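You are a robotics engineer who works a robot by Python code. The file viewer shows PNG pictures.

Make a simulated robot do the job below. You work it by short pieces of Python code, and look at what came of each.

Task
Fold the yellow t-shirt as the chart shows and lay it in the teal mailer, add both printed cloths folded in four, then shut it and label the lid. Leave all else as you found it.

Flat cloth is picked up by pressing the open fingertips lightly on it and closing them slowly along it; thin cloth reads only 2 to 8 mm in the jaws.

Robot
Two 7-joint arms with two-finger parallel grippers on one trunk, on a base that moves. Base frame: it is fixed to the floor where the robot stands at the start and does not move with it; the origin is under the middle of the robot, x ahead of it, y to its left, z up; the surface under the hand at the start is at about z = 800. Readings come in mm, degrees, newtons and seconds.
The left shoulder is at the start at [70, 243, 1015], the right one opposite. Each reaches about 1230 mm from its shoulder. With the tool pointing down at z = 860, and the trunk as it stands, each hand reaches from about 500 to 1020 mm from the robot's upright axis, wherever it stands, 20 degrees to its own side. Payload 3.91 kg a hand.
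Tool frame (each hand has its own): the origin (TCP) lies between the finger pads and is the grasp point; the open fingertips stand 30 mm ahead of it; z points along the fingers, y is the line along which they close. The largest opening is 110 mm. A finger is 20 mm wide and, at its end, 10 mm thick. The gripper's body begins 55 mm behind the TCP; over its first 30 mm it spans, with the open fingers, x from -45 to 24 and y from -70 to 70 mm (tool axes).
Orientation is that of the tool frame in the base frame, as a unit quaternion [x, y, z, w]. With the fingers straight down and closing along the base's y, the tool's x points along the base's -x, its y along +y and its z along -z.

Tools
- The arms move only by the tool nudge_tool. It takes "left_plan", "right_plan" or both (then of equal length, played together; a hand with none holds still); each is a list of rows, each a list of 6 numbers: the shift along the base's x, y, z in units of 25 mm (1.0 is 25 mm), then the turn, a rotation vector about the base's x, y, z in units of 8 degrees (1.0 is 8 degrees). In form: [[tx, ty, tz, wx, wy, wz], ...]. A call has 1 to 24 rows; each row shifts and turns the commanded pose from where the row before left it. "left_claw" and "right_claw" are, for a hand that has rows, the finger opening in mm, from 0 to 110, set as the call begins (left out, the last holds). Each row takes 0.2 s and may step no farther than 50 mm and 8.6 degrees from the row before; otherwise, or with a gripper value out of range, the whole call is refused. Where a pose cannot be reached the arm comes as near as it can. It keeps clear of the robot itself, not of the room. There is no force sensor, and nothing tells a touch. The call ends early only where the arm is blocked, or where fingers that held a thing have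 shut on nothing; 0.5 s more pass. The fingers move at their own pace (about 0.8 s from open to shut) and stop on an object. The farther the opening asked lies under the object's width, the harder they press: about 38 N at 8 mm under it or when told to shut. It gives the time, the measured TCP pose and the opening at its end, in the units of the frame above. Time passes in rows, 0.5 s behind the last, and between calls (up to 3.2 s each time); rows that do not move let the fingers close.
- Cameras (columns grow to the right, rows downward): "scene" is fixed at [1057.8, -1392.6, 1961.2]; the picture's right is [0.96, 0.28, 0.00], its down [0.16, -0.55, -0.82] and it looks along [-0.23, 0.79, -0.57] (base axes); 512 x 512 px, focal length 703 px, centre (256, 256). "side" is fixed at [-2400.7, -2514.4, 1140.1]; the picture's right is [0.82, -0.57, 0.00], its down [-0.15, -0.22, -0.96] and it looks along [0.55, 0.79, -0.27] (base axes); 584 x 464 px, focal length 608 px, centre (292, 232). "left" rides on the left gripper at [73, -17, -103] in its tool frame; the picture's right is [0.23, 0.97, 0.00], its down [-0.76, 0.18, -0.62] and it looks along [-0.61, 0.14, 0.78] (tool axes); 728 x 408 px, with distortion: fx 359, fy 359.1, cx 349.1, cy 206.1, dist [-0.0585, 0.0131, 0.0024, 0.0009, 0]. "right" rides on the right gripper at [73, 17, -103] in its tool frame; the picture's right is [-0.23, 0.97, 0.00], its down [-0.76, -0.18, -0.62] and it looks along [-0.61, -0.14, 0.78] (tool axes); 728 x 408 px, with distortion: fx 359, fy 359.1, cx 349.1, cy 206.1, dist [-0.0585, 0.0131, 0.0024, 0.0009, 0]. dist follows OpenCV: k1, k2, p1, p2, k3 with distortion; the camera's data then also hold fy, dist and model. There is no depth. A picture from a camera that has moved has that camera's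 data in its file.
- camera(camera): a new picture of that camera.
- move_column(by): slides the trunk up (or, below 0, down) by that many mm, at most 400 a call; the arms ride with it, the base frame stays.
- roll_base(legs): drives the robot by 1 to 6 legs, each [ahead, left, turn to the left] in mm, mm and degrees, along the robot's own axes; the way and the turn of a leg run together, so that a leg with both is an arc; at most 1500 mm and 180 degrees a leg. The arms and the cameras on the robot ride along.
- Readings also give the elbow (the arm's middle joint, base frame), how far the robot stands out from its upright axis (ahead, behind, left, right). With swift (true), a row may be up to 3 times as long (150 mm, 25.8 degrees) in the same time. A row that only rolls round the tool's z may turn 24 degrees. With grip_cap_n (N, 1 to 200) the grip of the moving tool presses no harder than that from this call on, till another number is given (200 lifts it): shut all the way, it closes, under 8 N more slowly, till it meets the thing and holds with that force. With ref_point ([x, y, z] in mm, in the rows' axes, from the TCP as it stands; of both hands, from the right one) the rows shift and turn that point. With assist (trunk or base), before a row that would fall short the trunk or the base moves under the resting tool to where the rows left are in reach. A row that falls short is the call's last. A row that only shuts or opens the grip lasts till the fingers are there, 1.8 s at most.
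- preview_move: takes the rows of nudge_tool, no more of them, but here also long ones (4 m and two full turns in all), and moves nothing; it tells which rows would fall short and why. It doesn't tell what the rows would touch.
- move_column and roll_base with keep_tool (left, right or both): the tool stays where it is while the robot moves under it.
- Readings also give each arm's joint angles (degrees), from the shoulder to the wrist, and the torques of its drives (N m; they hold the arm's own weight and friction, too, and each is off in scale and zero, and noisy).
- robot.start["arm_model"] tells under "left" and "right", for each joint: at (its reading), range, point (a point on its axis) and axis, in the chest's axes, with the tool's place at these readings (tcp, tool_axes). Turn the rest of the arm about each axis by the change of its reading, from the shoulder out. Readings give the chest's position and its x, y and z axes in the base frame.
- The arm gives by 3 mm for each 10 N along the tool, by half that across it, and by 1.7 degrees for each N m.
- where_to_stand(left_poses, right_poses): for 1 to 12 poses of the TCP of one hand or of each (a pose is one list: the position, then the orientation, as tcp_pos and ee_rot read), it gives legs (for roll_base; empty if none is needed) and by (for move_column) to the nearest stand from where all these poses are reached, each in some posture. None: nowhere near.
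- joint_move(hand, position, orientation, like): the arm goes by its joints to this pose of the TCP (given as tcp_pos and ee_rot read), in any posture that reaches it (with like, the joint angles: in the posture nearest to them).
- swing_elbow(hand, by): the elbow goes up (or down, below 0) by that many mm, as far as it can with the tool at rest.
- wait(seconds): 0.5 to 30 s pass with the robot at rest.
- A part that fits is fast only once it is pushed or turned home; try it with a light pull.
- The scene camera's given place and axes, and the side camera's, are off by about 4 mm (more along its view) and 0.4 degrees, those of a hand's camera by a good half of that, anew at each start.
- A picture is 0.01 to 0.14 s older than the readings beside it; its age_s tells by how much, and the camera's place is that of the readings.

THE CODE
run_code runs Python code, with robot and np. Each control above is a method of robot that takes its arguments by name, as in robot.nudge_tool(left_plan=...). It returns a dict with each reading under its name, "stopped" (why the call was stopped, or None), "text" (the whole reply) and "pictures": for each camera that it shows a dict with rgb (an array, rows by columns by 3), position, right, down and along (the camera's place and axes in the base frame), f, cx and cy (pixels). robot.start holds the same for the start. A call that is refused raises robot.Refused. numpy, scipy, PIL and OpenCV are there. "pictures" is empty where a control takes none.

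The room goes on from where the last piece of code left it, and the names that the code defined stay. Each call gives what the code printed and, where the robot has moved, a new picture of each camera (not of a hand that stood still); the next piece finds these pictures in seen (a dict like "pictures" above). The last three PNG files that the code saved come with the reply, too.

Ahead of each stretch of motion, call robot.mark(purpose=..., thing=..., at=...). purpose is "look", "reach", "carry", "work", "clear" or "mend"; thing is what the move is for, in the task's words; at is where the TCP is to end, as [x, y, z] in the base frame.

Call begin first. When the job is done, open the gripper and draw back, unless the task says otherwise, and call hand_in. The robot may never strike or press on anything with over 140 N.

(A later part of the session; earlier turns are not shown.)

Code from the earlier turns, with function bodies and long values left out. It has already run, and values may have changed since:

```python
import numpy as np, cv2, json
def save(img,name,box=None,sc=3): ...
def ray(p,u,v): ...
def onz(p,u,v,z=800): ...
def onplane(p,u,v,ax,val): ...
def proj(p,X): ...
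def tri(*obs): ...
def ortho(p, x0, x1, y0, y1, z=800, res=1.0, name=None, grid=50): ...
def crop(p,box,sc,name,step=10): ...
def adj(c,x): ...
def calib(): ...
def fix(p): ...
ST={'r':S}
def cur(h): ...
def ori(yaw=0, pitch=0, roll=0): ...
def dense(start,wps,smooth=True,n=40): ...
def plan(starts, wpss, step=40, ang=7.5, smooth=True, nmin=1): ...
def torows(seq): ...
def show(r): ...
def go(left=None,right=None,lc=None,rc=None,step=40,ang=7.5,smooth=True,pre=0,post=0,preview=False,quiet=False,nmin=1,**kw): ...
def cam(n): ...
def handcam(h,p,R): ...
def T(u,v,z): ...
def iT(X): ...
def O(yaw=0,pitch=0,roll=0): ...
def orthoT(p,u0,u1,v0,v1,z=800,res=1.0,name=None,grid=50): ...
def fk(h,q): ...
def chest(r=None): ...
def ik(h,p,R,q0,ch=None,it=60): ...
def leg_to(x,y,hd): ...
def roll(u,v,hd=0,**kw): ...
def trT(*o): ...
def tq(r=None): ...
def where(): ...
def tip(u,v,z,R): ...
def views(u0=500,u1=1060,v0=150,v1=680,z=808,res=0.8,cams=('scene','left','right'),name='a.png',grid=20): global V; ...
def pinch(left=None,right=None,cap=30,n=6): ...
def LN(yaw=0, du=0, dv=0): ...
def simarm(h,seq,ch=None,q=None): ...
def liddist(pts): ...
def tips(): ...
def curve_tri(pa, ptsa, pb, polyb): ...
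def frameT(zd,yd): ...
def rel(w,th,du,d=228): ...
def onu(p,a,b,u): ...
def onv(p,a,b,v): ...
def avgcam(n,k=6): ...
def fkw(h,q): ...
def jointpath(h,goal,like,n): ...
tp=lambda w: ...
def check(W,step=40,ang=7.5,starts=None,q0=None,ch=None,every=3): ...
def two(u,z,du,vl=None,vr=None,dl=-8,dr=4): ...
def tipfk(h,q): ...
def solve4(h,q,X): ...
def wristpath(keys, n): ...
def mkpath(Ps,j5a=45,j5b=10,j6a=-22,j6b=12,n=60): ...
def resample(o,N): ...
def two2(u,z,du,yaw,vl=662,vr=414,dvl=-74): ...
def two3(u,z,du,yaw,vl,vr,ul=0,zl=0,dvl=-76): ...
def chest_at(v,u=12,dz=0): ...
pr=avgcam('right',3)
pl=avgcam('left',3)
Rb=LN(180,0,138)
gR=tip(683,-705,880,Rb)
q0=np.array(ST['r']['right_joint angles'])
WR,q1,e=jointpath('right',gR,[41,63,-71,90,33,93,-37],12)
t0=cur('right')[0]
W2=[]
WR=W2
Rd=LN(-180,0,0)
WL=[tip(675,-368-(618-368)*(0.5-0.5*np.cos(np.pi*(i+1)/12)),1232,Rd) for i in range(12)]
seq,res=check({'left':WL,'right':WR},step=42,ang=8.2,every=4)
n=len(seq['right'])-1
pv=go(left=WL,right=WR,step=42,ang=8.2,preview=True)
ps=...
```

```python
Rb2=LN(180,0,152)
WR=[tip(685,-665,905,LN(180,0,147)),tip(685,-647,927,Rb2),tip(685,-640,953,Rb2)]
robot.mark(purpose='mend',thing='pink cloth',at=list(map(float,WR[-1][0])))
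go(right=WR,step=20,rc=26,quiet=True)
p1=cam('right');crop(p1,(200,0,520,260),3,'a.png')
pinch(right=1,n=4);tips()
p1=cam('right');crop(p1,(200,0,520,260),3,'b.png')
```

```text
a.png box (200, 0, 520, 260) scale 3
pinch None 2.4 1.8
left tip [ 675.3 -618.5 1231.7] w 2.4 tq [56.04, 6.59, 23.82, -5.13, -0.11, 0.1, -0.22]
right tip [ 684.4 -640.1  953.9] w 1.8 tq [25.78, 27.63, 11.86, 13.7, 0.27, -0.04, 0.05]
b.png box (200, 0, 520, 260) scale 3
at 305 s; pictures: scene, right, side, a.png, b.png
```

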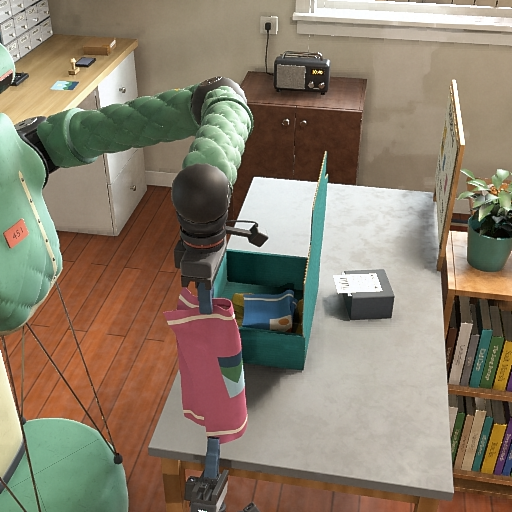

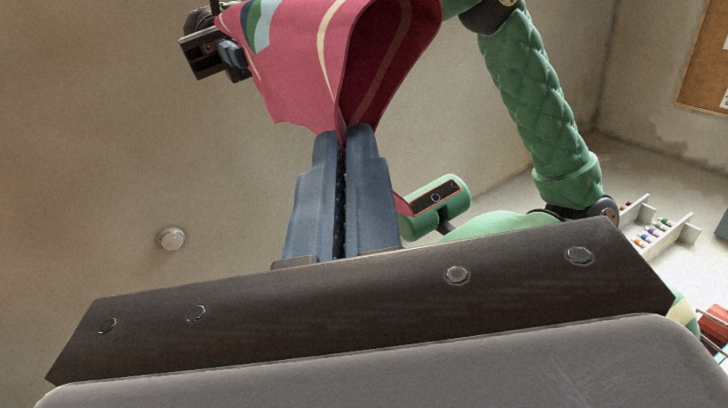

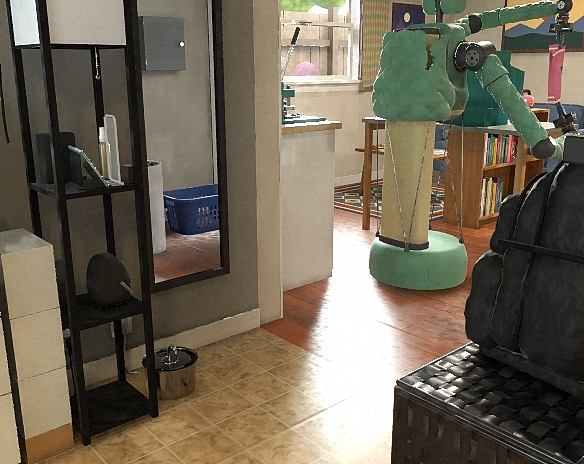

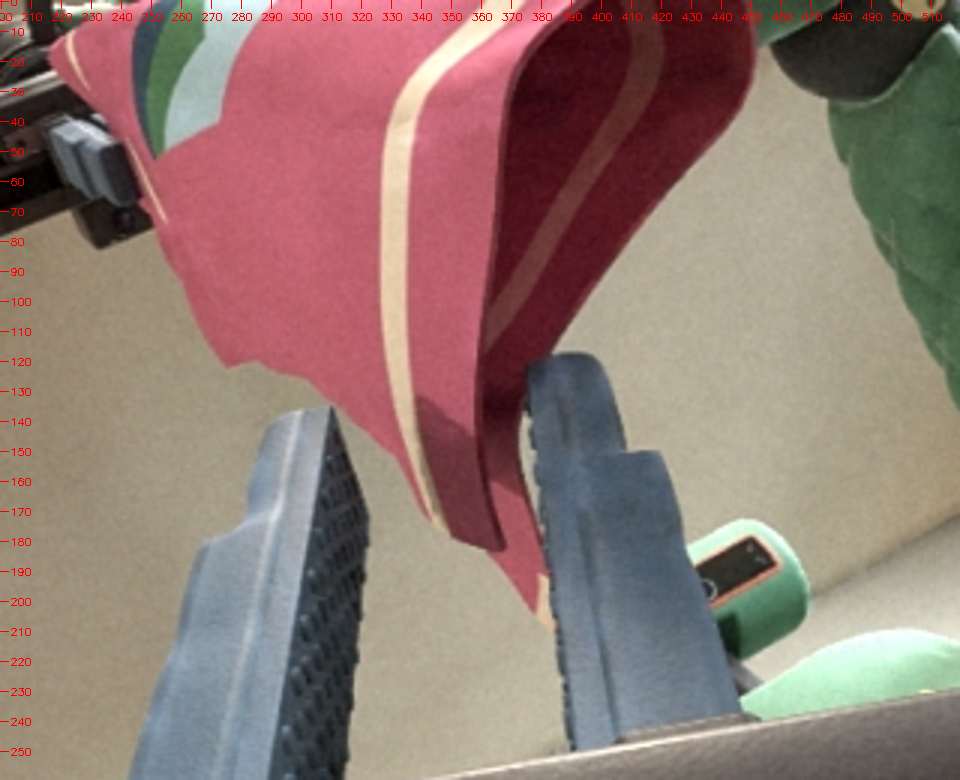

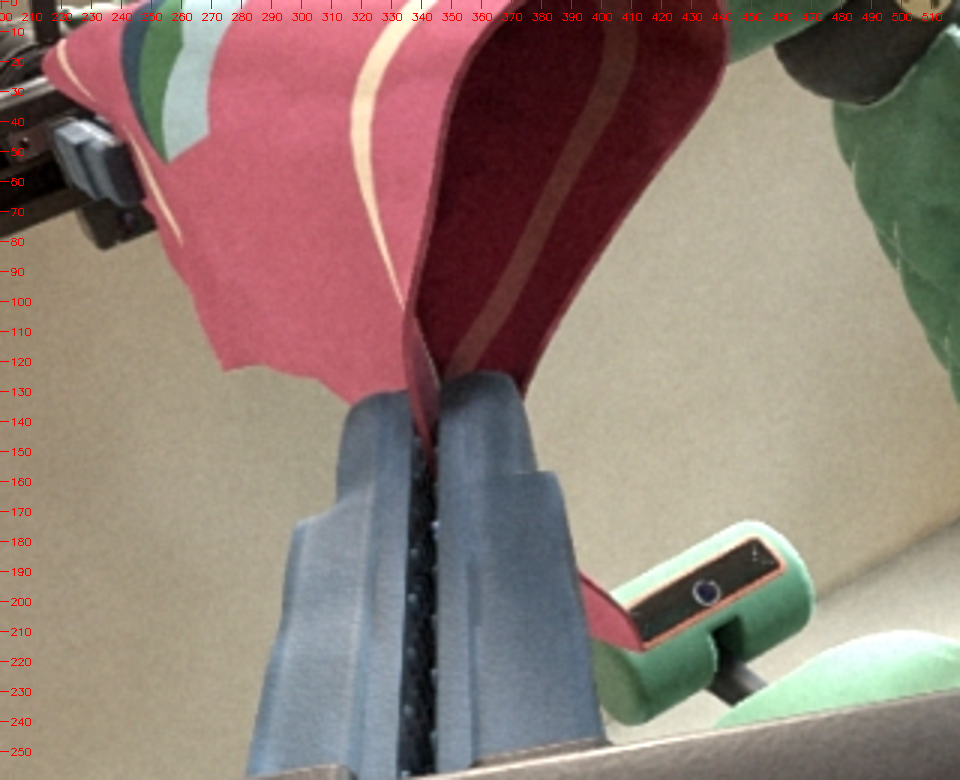

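```python
WL=[tip(675,-603,1130,Rd),tip(675,-591,1042,Rd),tip(675,-530,1028,LN(-180,0,-8)),tip(675,-455,998,LN(-180,0,-18)),tip(675,-398,945,LN(-180,0,-26)),tip(675,-375,902,LN(-180,0,-30))]
WR=[tip(672,-624,866,LN(180,0,142)),tip(658,-612,790,LN(180,0,130)),tip(650,-604,798,LN(180,0,120)),tip(644,-600,808,LN(180,0,108)),tip(640,-598,816,LN(180,0,98)),tip(638,-596,822,LN(180,0,92))]
seq,res=check({'left':WL,'right':WR},step=24,every=5)
print([round(np.linalg.norm((a[0]+30*a[1].as_matrix()[:,2])-(b[0]+30*b[1].as_matrix()[:,2]))) for a,b in zip(seq['left'],seq['right'])])
pv=go(left=WL,right=WR,step=24,preview=True)
if 'every row' in pv['text']:
    robot.mark(purpose='mend',thing='pink cloth',at=list(map(float,WL[-1][0])))
    go(left=WL,right=WR,step=24,post=1); tips()
    ps={n:avgcam(n,4) for n in ('left','right','scene')}
    crop(ps['scene'],(150,340,290,500),6,'a.png'); crop(ps['right'],(200,0,520,260),3,'b.png')
```

```text
left 21 maxerr 0.23 min lid 128
   0 [111.  -7. -86.  74. -70.  96.  83.] elb [ 582. -132. 1385.] wr [ 675. -619. 1452.]
   5 [104.  -4. -91.  82. -75.  89.  86.] elb [ 605. -105. 1328.] wr [ 675. -601. 1332.]
   10 [ 99.   3. -94.  92. -81.  81.  88.] elb [ 621.  -33. 1279.] wr [ 675. -530. 1251.]
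   15 [ 93.  20. -93. 106. -86.  68.  86.] elb [ 606.  123. 1222.] wr [ 675. -372. 1199.]
   20 [ 84.  31. -94. 112. -93.  55.  80.] elb [ 566.  221. 1141.] wr [ 675. -265. 1092.]
   20 [ 84.  31. -94. 112. -93.  55.  80.] elb [ 566.  221. 1141.] wr [ 675. -265. 1092.]
right 21 maxerr 0.18 min lid 403
   0 [ 10.  37. -15.  92.  11.  82. -10.] elb [ 191. -827.  768.] wr [ 684. -743.  759.]
   5 [  9.  39. -19.  85.   0.  88. -13.] elb [ 183. -836.  773.] wr [ 670. -764.  682.]
   10 [  8.  43. -23.  85. -11.  86. -16.] elb [ 173. -869.  798.] wr [ 652. -790.  675.]
   15 [  9.  51. -25.  92. -20.  77. -14.] elb [ 166. -921.  851.] wr [ 643. -811.  747.]
   20 [ 11.  58. -27.  98. -28.  70.  -9.] elb [ 167. -960.  904.] wr [ 638. -816.  814.]
   20 [ 11.  58. -27.  98. -28.  70.  -9.] elb [ 167. -960.  904.] wr [ 638. -816.  814.]
[279, 276, 272, 269, 266, 263, 261, 258, 254, 248, 245, 243, 241, 241, 241, 241, 241, 241, 240, 239, 238]
20 rows; every row is in reach
21 rows
left [707.4, -288.6, 927.8] [0.964, 0.052, 0.012, 0.26] w 2.4 J [84.2, 31.3, -93.9, 113.1, -93.2, 55.5, 81.4] elb [538.0, 284.0, 1141.0]
right [699.6, -556.9, 819.9] [-0.694, -0.038, 0.038, 0.718] w 1.8 J [10.1, 59.1, -26.5, 98.9, -27.7, 69.8, -9.8] elb [260.0, -938.0, 910.0]
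t 309.5 stopped None base [37.6, -260.9, 5.5] chest [49.8, -260.5, 1190.9]
left tip [ 673.9 -374.9  901.9] w 2.4 tq [54.57, 0.49, 26.2, 0.15, 0.08, -0.32, -0.22]
right tip [ 638.5 -595.9  820.9] w 1.8 tq [22.37, 36.59, 16.55, 9.52, 0.77, 0.05, 0.02]
a.png box (150, 340, 290, 500) scale 6
b.png box (200, 0, 520, 260) scale 3
at 310 s; pictures: scene, right, left, side, a.png, b.png
```

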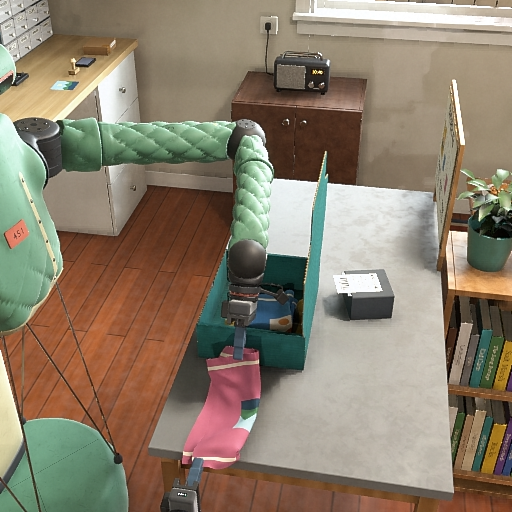

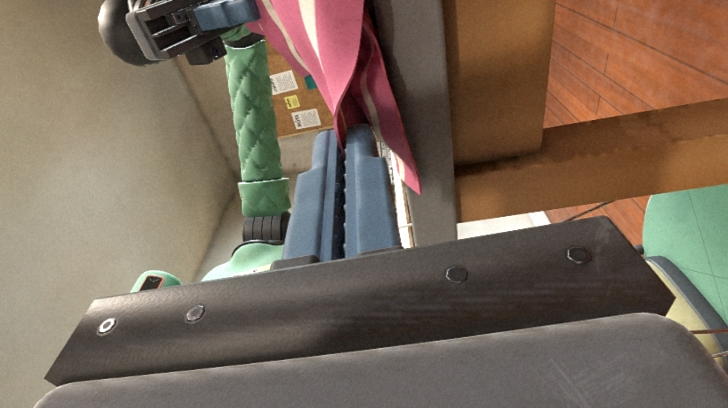

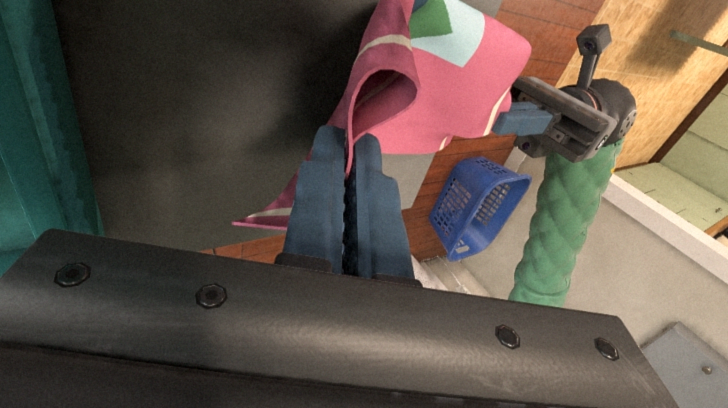

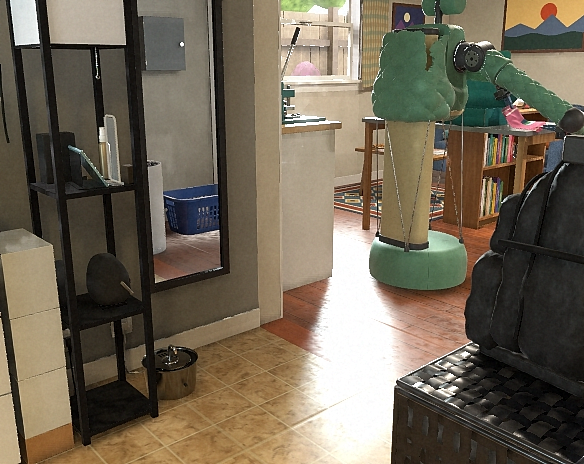

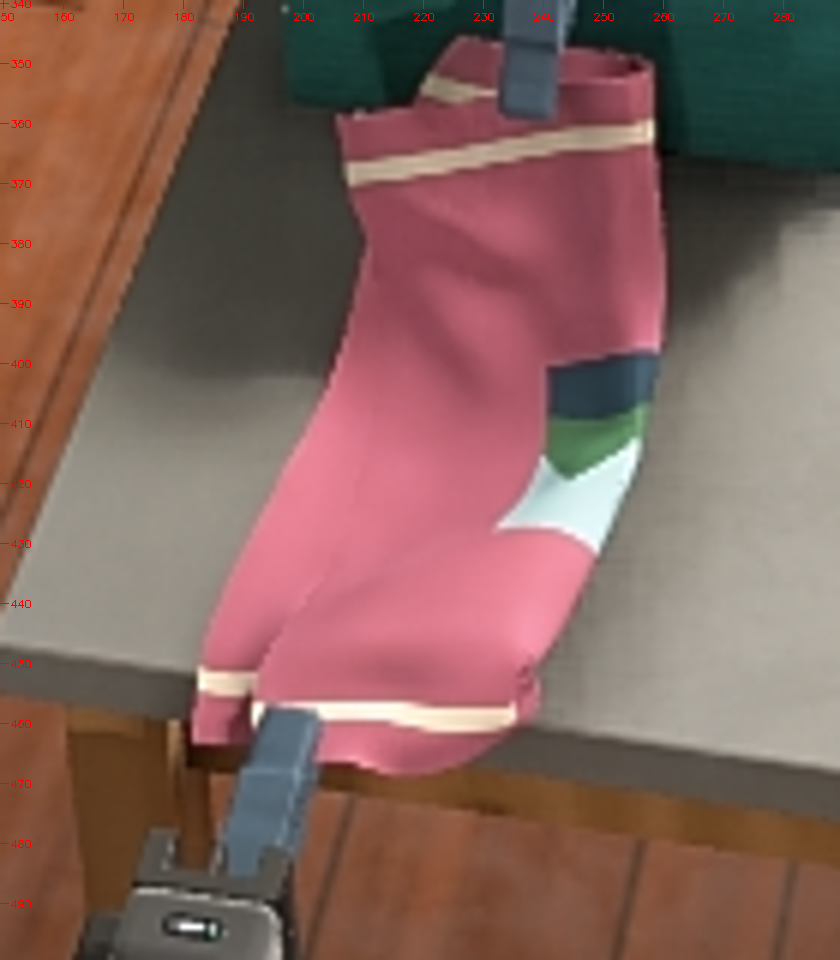

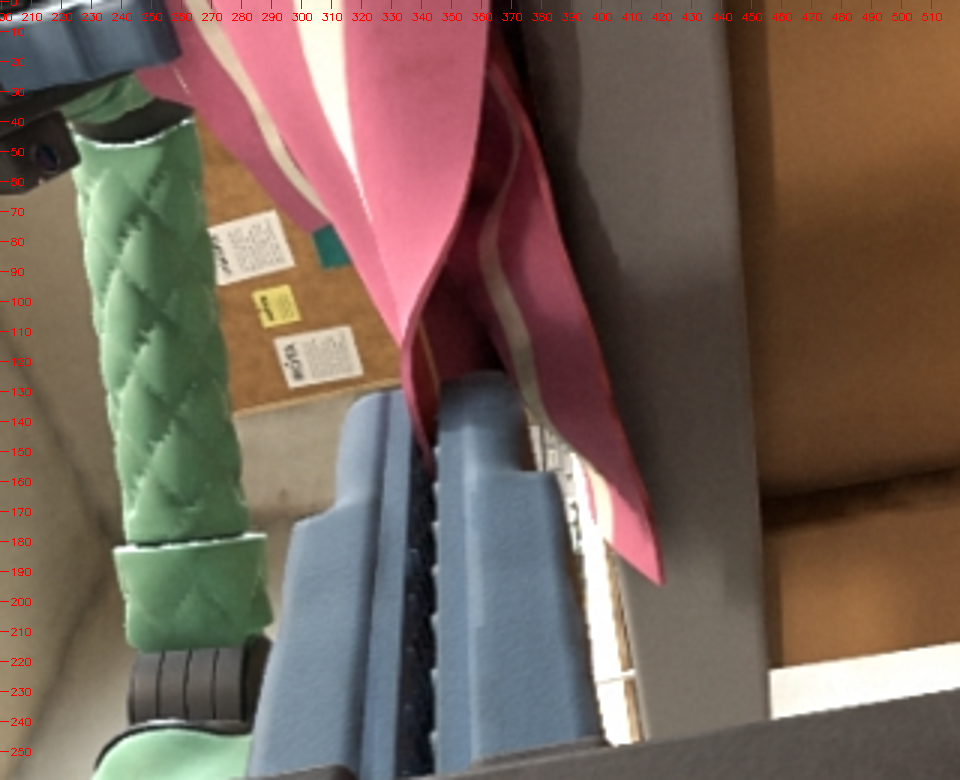

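```python
print('A',trT((ps['right'],420,193.5),(ps['scene'],181.5,463.3)))
curve_tri(ps['right'],[(410,150),(395,100),(380,55),(368,25)],ps['scene'],[(181.5,463.3),(200,464.5),(220,465),(232,463),(239,455)])
print('top layer edge');curve_tri(ps['right'],[(334,125),(345,90),(357,60),(362,20)],ps['scene'],[(203,466),(210,468),(217,468.7),(226,467),(234,463),(239,456)])
print('edge',[iT(onz(ps['scene'],*a,800)).round(1) for a in ((160,448),(250,461),(280,465.5))])
print([onv(ps['right'],*a,-566).round(1) for a in ((412,240),(453,200),(440,20))])
```

```text
A (array([ 600.1, -587.2,  793. ]), [1.8, 1.8])
(410, 150) [ 627.9 -587.5  795.2] [0.1, 0.1]
(395, 100) [ 651.8 -586.6  798.2] [0.2, 0.2]
(380, 55) [ 670.8 -586.   801. ] [0.2, 0.2]
(368, 25) [ 682.4 -585.5  803.4] [0.0, 0.0]
top layer edge
(334, 125) [ 657.2 -610.   821.1] [0.1, 0.1]
(345, 90) [ 667.8 -606.1  814.8] [0.1, 0.1]
(357, 60) [ 675.4 -601.   808.9] [0.0, 0.0]
(362, 20) [ 685.9 -593.5  804.9] [0.2, 0.2]
edge [array([ 546.5, -564.1,  800. ]), array([ 736.9, -563. ,  800. ]), array([ 798.9, -563. ,  800. ])]
[array([ 550.2, -566. ,  801.4]), array([ 577.4, -566. ,  774.8]), array([ 673.9, -566. ,  774.7])]
at 310 s; pictures: none, as the robot has not moved
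```

```python
Rh=LN(180,0,86)
WR=[tip(622,-582,822,LN(180,0,88)),tip(609,-571,814,Rh)]
robot.mark(purpose='mend',thing='pink cloth',at=list(map(float,WR[-1][0])))
go(right=WR,step=13,post=0); tips()
ps={n:avgcam(n,4) for n in ('left','right','scene')}
crop(ps['scene'],(150,340,290,500),6,'a.png'); crop(ps['right'],(200,0,520,260),3,'b.png')
```

```text
4 rows
left [707.5, -288.1, 928.1] [0.964, 0.053, 0.012, 0.26] w 2.4 J [84.3, 31.3, -93.9, 113.1, -93.1, 55.5, 81.3] elb [538.0, 284.0, 1141.0]
right [667.4, -535.0, 816.5] [0.73, 0.038, -0.037, -0.682] w 1.8 J [8.1, 62.3, -27.8, 105.1, -31.8, 63.8, -8.2] elb [248.0, -955.0, 932.0]
t 311.0 stopped None base [37.6, -260.9, 5.5] chest [49.4, -260.5, 1190.9]
left tip [ 674.1 -374.4  902.2] w 2.4 tq [53.99, 0.07, 26.57, 0.46, -0.09, -0.36, -0.28]
right tip [ 608.8 -570.8  814.5] w 1.8 tq [21.19, 37.48, 16.55, 10.04, 0.74, 0.02, 0.01]
a.png box (150, 340, 290, 500) scale 6
b.png box (200, 0, 520, 260) scale 3
at 311 s; pictures: scene, right, side, a.png, b.png
```

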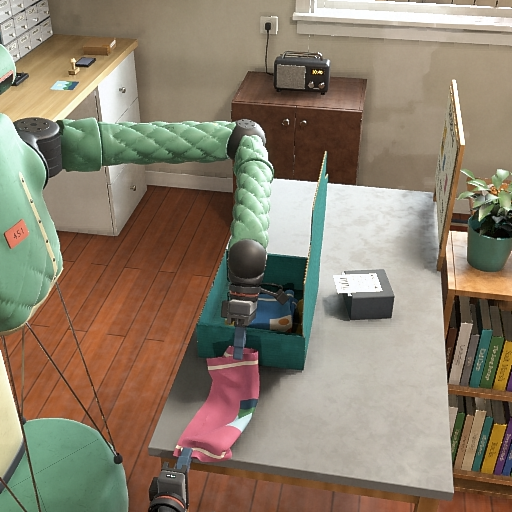

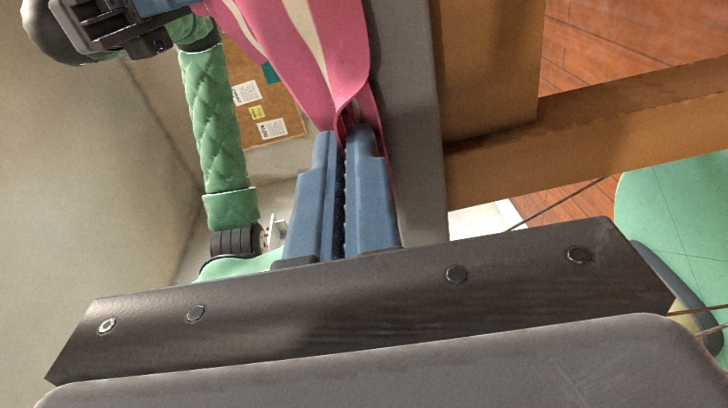

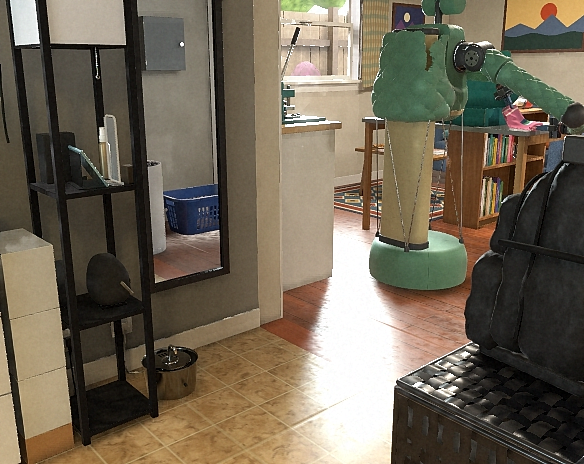

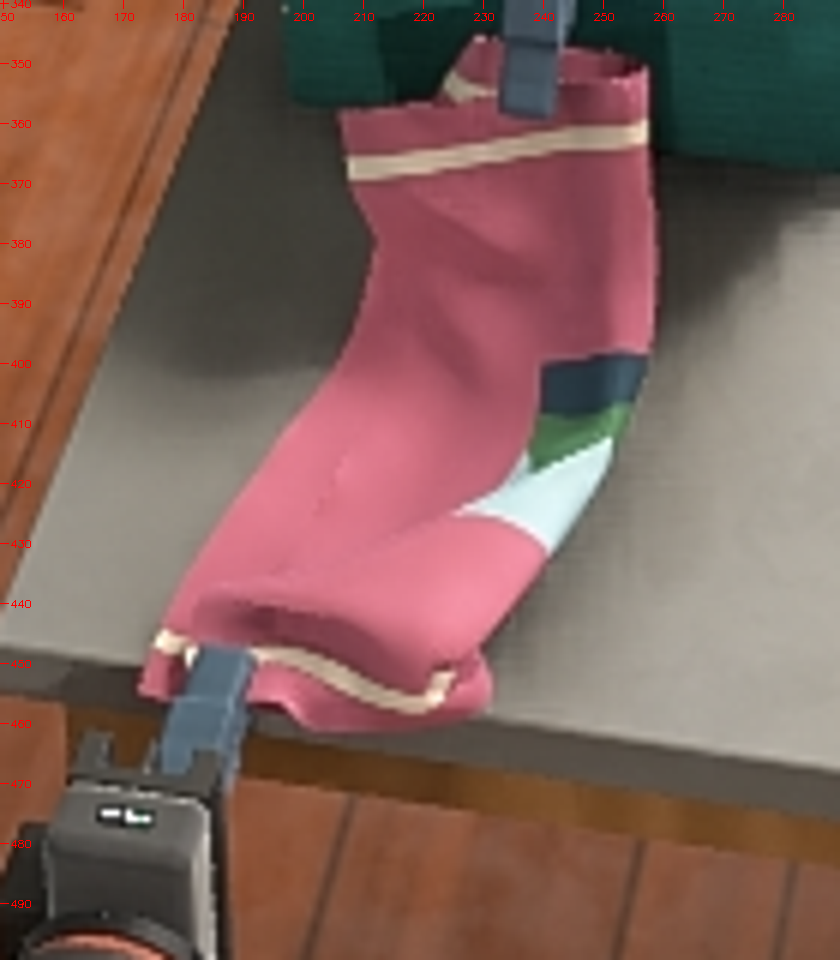

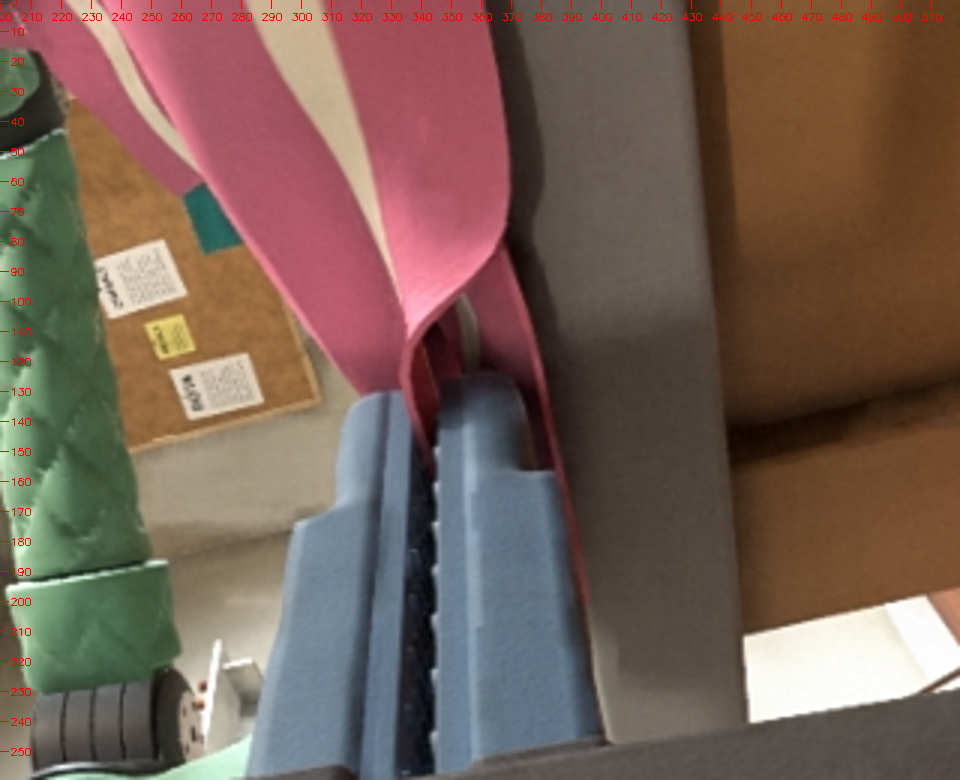

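```python
WL=[tip(668,-362,868,LN(-180,0,-18)),tip(660,-334,832,LN(-180,0,-3))]
WR=[tip(609,-577,817,Rh),tip(609,-583,818,Rh)]
robot.mark(purpose='mend',thing='pink cloth',at=list(map(float,WL[-1][0])))
go(left=WL,right=WR,step=22,quiet=True)
go(left=[tip(655,-322,846,LN(-180,0,0)),tip(625,-335,890,LN(-180,0,6))],lc=30,grip_cap_n=30,step=24,pre=2); tips()
ps={n:avgcam(n,4) for n in ('left','right','scene')}
crop(ps['scene'],(150,340,290,500),6,'a.png')
views(540,780,-630,-260,804,0.6,name='b.png',cams=('scene','left'))
```

```text
6 rows
left [655.6, -272.1, 919.9] [0.997, 0.05, 0.002, -0.052] w 30.4 J [94.8, 20.6, -104.1, 113.8, -91.5, 82.6, 93.1] elb [586.0, 196.0, 1229.0]
right [667.8, -547.6, 819.9] [0.731, 0.035, -0.034, -0.68] w 1.8 J [7.3, 63.2, -26.9, 104.9, -31.2, 64.1, -8.7] elb [244.0, -958.9, 942.0]
t 314.8 stopped None base [37.6, -260.9, 5.6] chest [49.6, -262.3, 1193.9]
left tip [ 624.4 -334.9  890.1] w 30.4 tq [54.22, -0.3, 25.49, -0.74, 0.01, 0.05, -0.29]
right tip [ 608.1 -583.4  817.7] w 1.8 tq [21.54, 37.87, 16.3, 9.8, 0.57, -0.09, 0.03]
a.png box (150, 340, 290, 500) scale 6
at 315 s; pictures: scene, right, left, side, a.png, b.png
```

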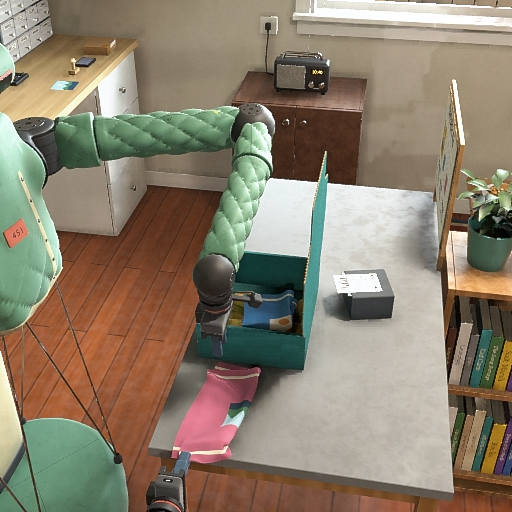

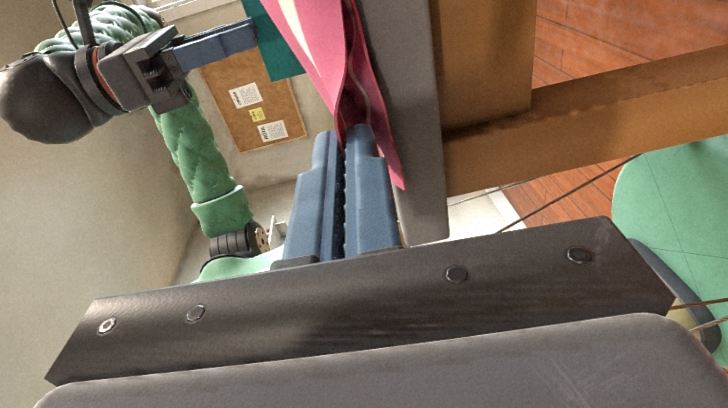

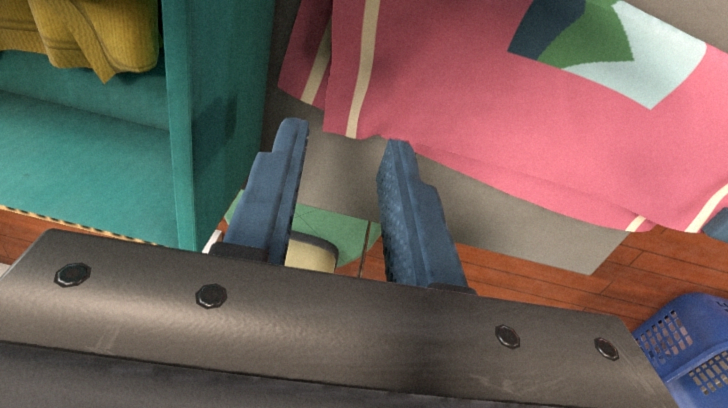

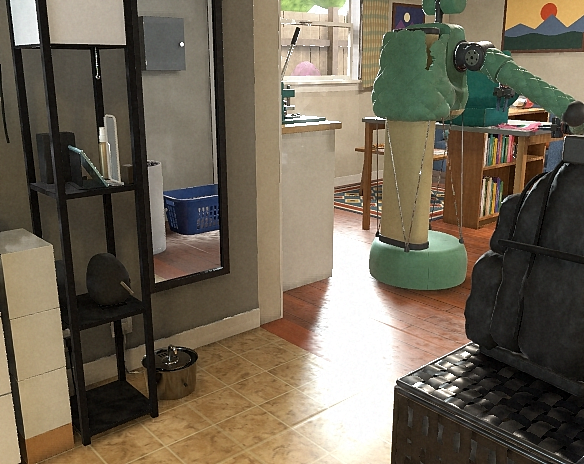

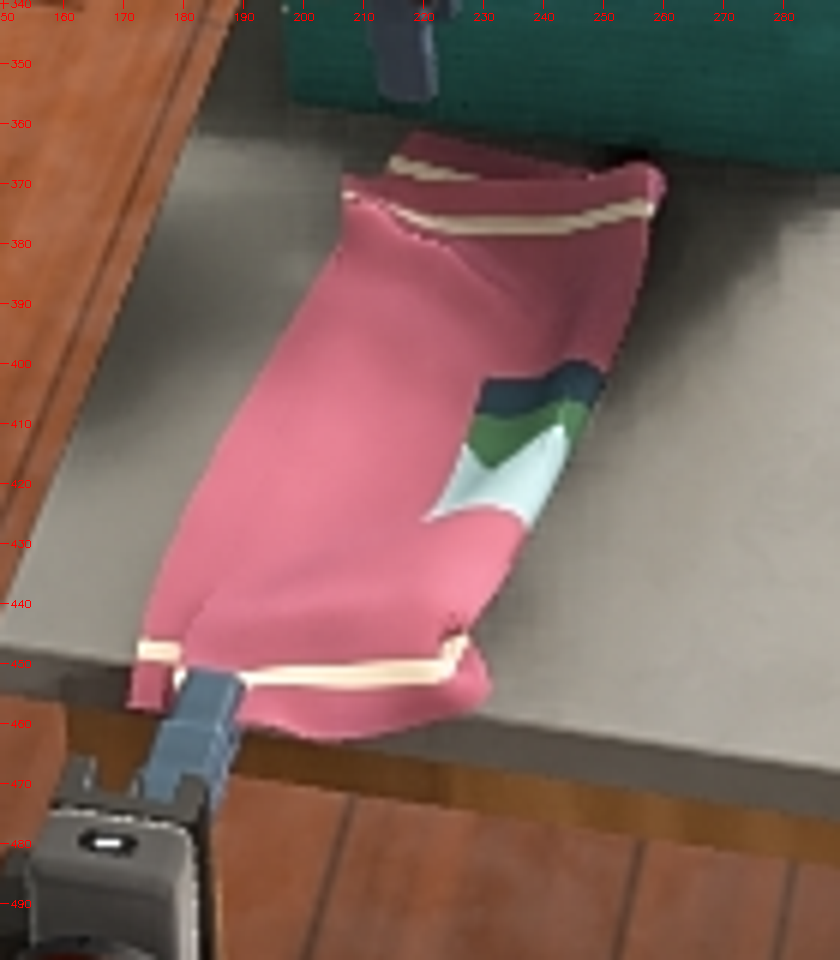

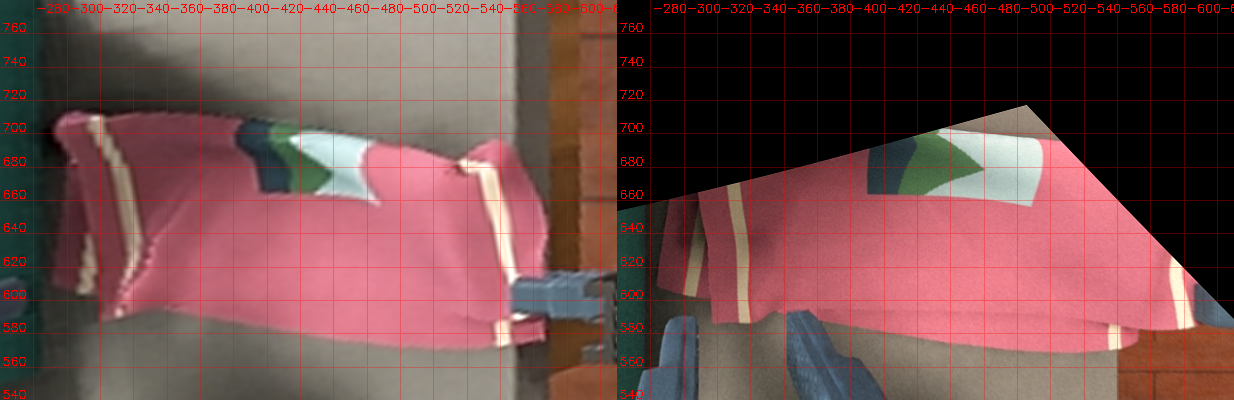

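```python
WL=[tip(610,-358,845,LN(-180,0,2)),tip(606,-363,815,Rd),tip(606,-363,801,Rd)]
WR=[tip(606,-578,818,Rh),tip(604,-573,818,Rh),tip(603,-571,818,Rh)]
robot.mark(purpose='mend',thing='pink cloth',at=list(map(float,WL[-1][0])))
go(left=WL,right=WR,step=np.array([25,20,10]),quiet=True);tips()
pinch(left=1);tips()
ps={n:avgcam(n,3) for n in ('left','right','scene')}
crop(ps['scene'],(150,340,290,500),6,'a.png'); crop(ps['left'],(200,0,520,260),3,'b.png')
```

```text
left tip [ 606.4 -362.5  802.6] w 30.4 tq [52.68, -0.31, 22.12, 0.14, -0.31, 0.11, -0.2]
right tip [ 602.8 -571.   817.8] w 1.8 tq [21.3, 36.59, 15.57, 9.61, 0.59, 0.03, 0.06]
pinch None 2.0 1.8
left tip [ 606.6 -363.   802.8] w 2.0 tq [51.71, -0.98, 21.66, 0.19, -0.2, -0.04, -0.23]
right tip [ 602.9 -570.8  818. ] w 1.8 tq [20.41, 37.85, 16.48, 9.7, 0.65, -0.06, 0.03]
a.png box (150, 340, 290, 500) scale 6
b.png box (200, 0, 520, 260) scale 3
at 319 s; pictures: scene, right, left, side, a.png, b.png
```

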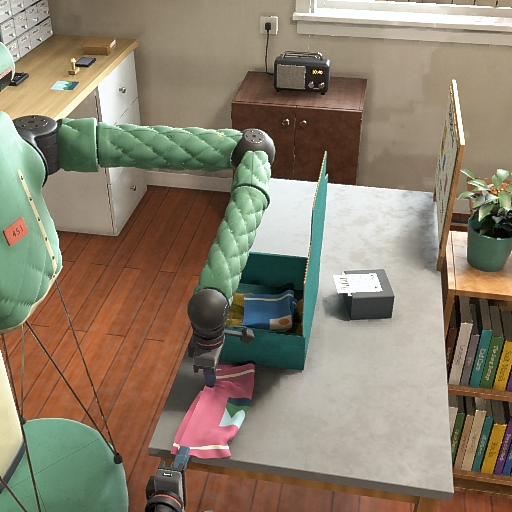

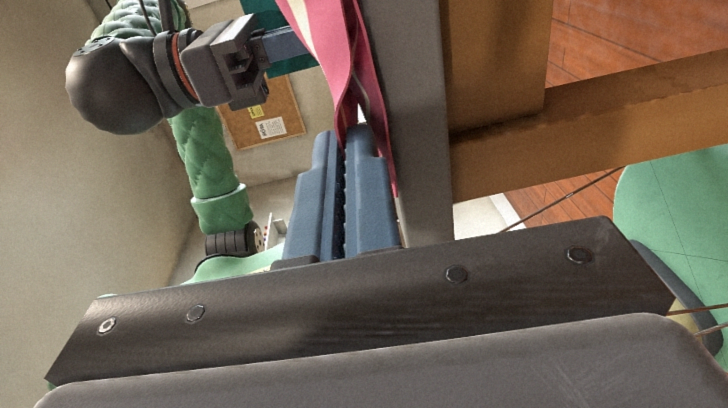

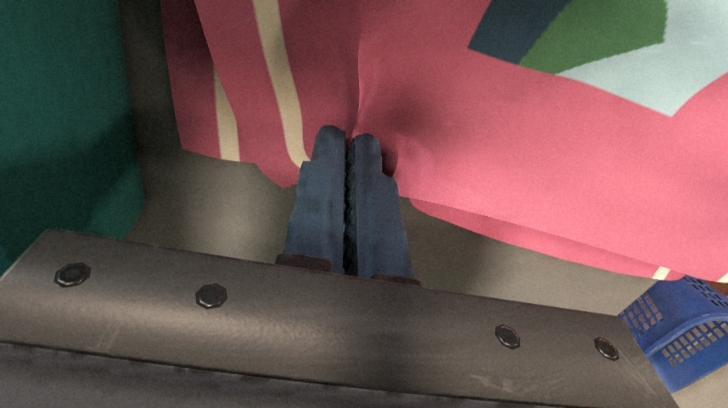

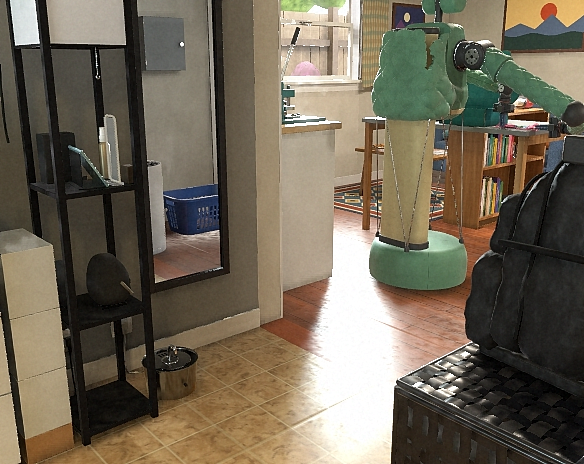

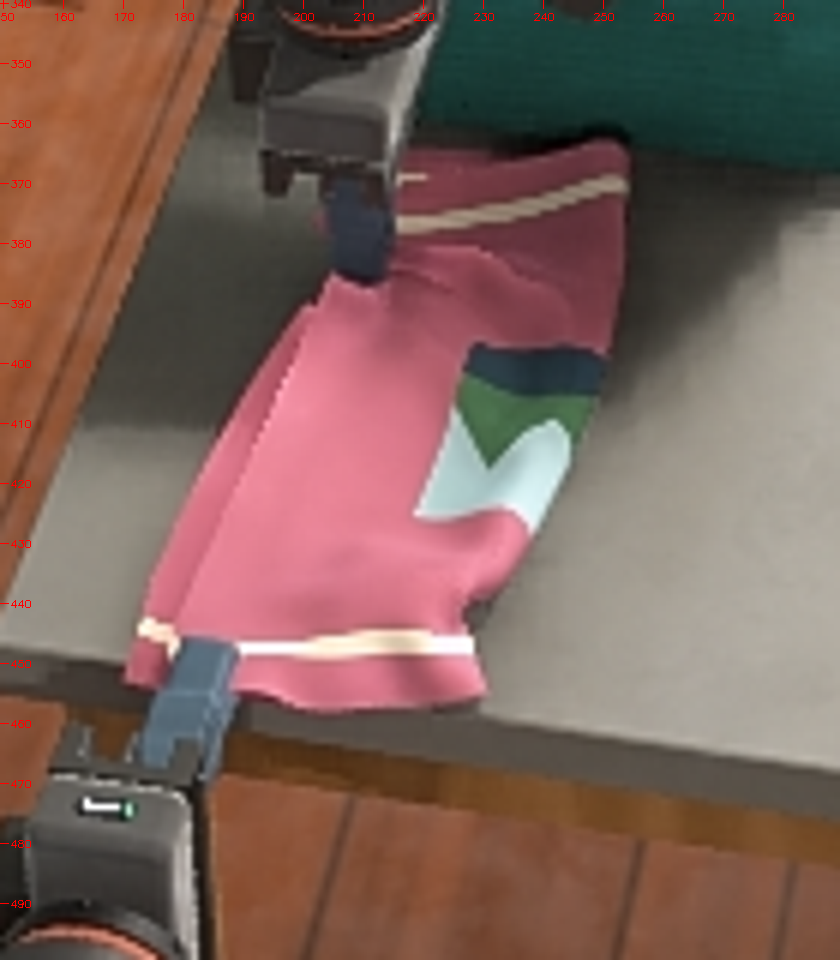

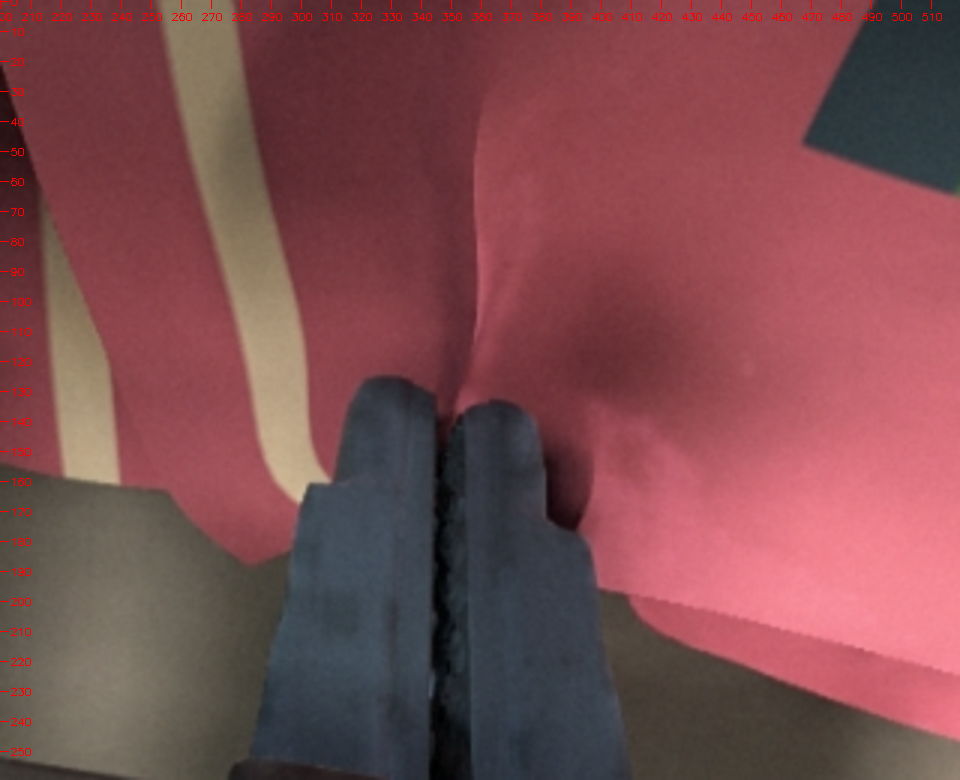

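```python
pl=ps['left'];sc=ps['scene'];pr=ps['right']
print('D',iT(onz(pl,181,148,803)).round(0),'bottom edge',[iT(onz(pl,*a,803)).round(0) for a in ((255,163),(420,210),(500,240),(600,267),(660,278),(690,277))])
print('C',iT(onz(pl,283,188,806)).round(0),'top edge',[iT(onz(pl,*a,z)).round(0) for a,z in (((400,196),806),((520,225),809),((600,246),812),((715,277),816))])
print('A',trT((pr,396,197),(sc,170.3,453)))
print('fold end',iT(onz(sc,230.5,455,803)).round(0),'edge',[iT(onz(sc,*a,803)).round(0) for a in ((200,458),(215,457.5))])
crop(pr,(280,0,460,230),4,'b.png')
views(540,780,-630,-260,804,0.6,name='a.png',cams=('scene','left'),grid=20)
```

```text
D [ 590. -294.  803.] bottom edge [array([ 590., -326.,  803.]), array([ 582., -404.,  803.]), array([ 572., -452.,  803.]), array([ 566., -518.,  803.]), array([ 566., -561.,  803.]), array([ 571., -579.,  803.])]
C [ 582. -339.  806.] top edge [array([ 589., -391.,  806.]), array([ 588., -451.,  809.]), array([ 587., -496.,  812.]), array([ 585., -570.,  816.])]
A (array([ 572.5, -572.8,  801.3]), [1.4, 1.4])
fold end [ 695. -558.  803.] edge [array([ 635., -577.,  803.]), array([ 665., -570.,  803.])]
b.png box (280, 0, 460, 230) scale 4
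at 319 s; pictures: b.png, a.png
```

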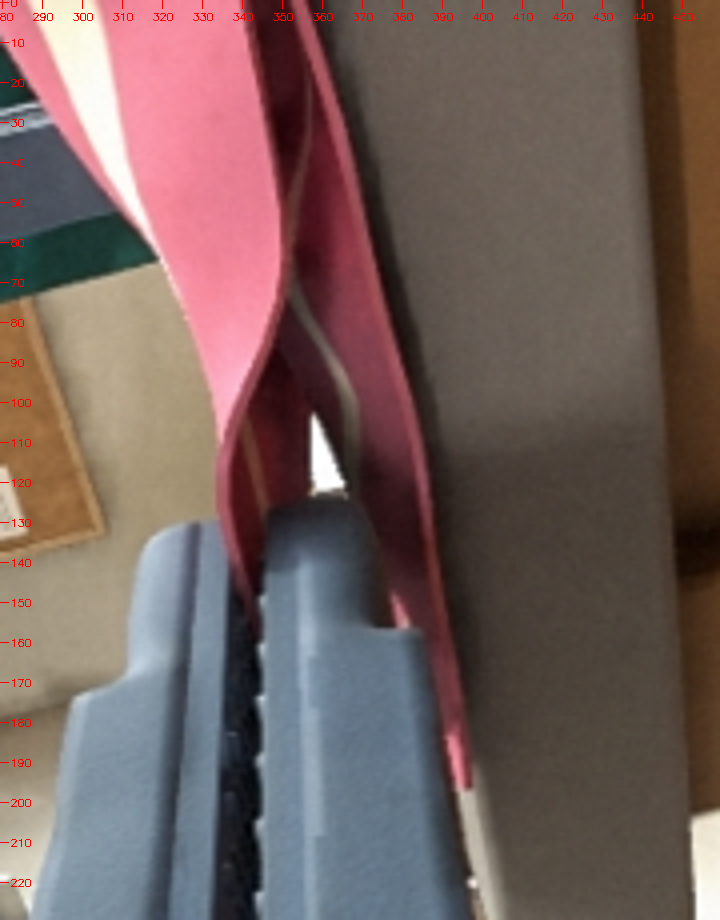

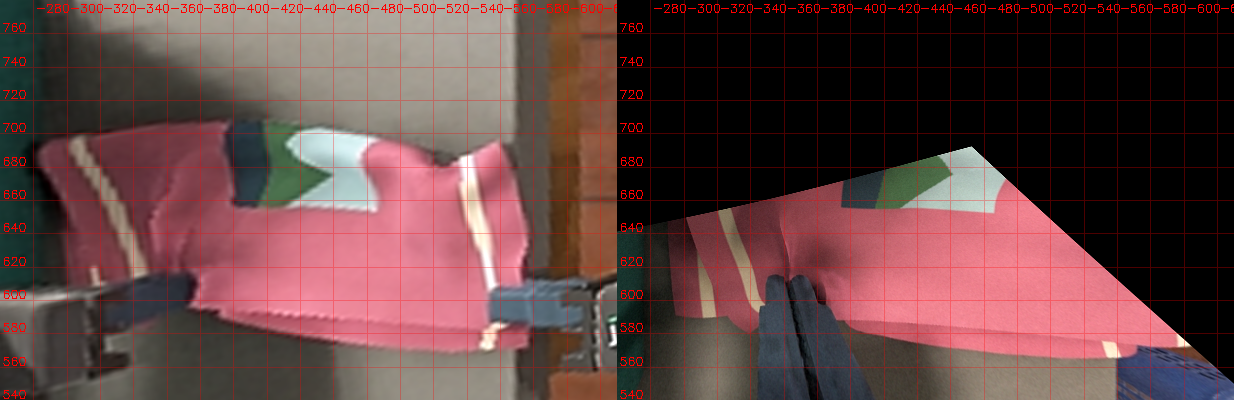

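```python
WL=[tip(607,-361,822,Rd),tip(608,-350,824,Rd),tip(608,-350,808,Rd)]
WR=[tip(600,-569,828,Rh),tip(581,-558,828,Rh),tip(581,-558,815,Rh)]
robot.mark(purpose='mend',thing='pink cloth',at=list(map(float,WR[-1][0])))
go(left=WL,right=WR,step=12,quiet=True);tips()
ps={n:avgcam(n,3) for n in ('left','right','scene')}
crop(ps['scene'],(150,340,290,500),6,'c.png'); crop(ps['right'],(280,0,460,230),4,'b.png')
views(540,780,-630,-260,804,0.6,name='a.png',cams=('scene','left'),grid=20)
```

```text
left tip [ 607.6 -349.9  806.1] w 2.0 tq [54.71, 1.05, 24.18, 0.33, -0.13, 0.12, -0.24]
right tip [ 580.9 -557.6  815.3] w 1.8 tq [19.01, 38.11, 15.85, 9.75, 0.57, -0.01, 0.08]
c.png box (150, 340, 290, 500) scale 6
b.png box (280, 0, 460, 230) scale 4
at 320 s; pictures: scene, right, left, side, c.png, b.png, a.png
```

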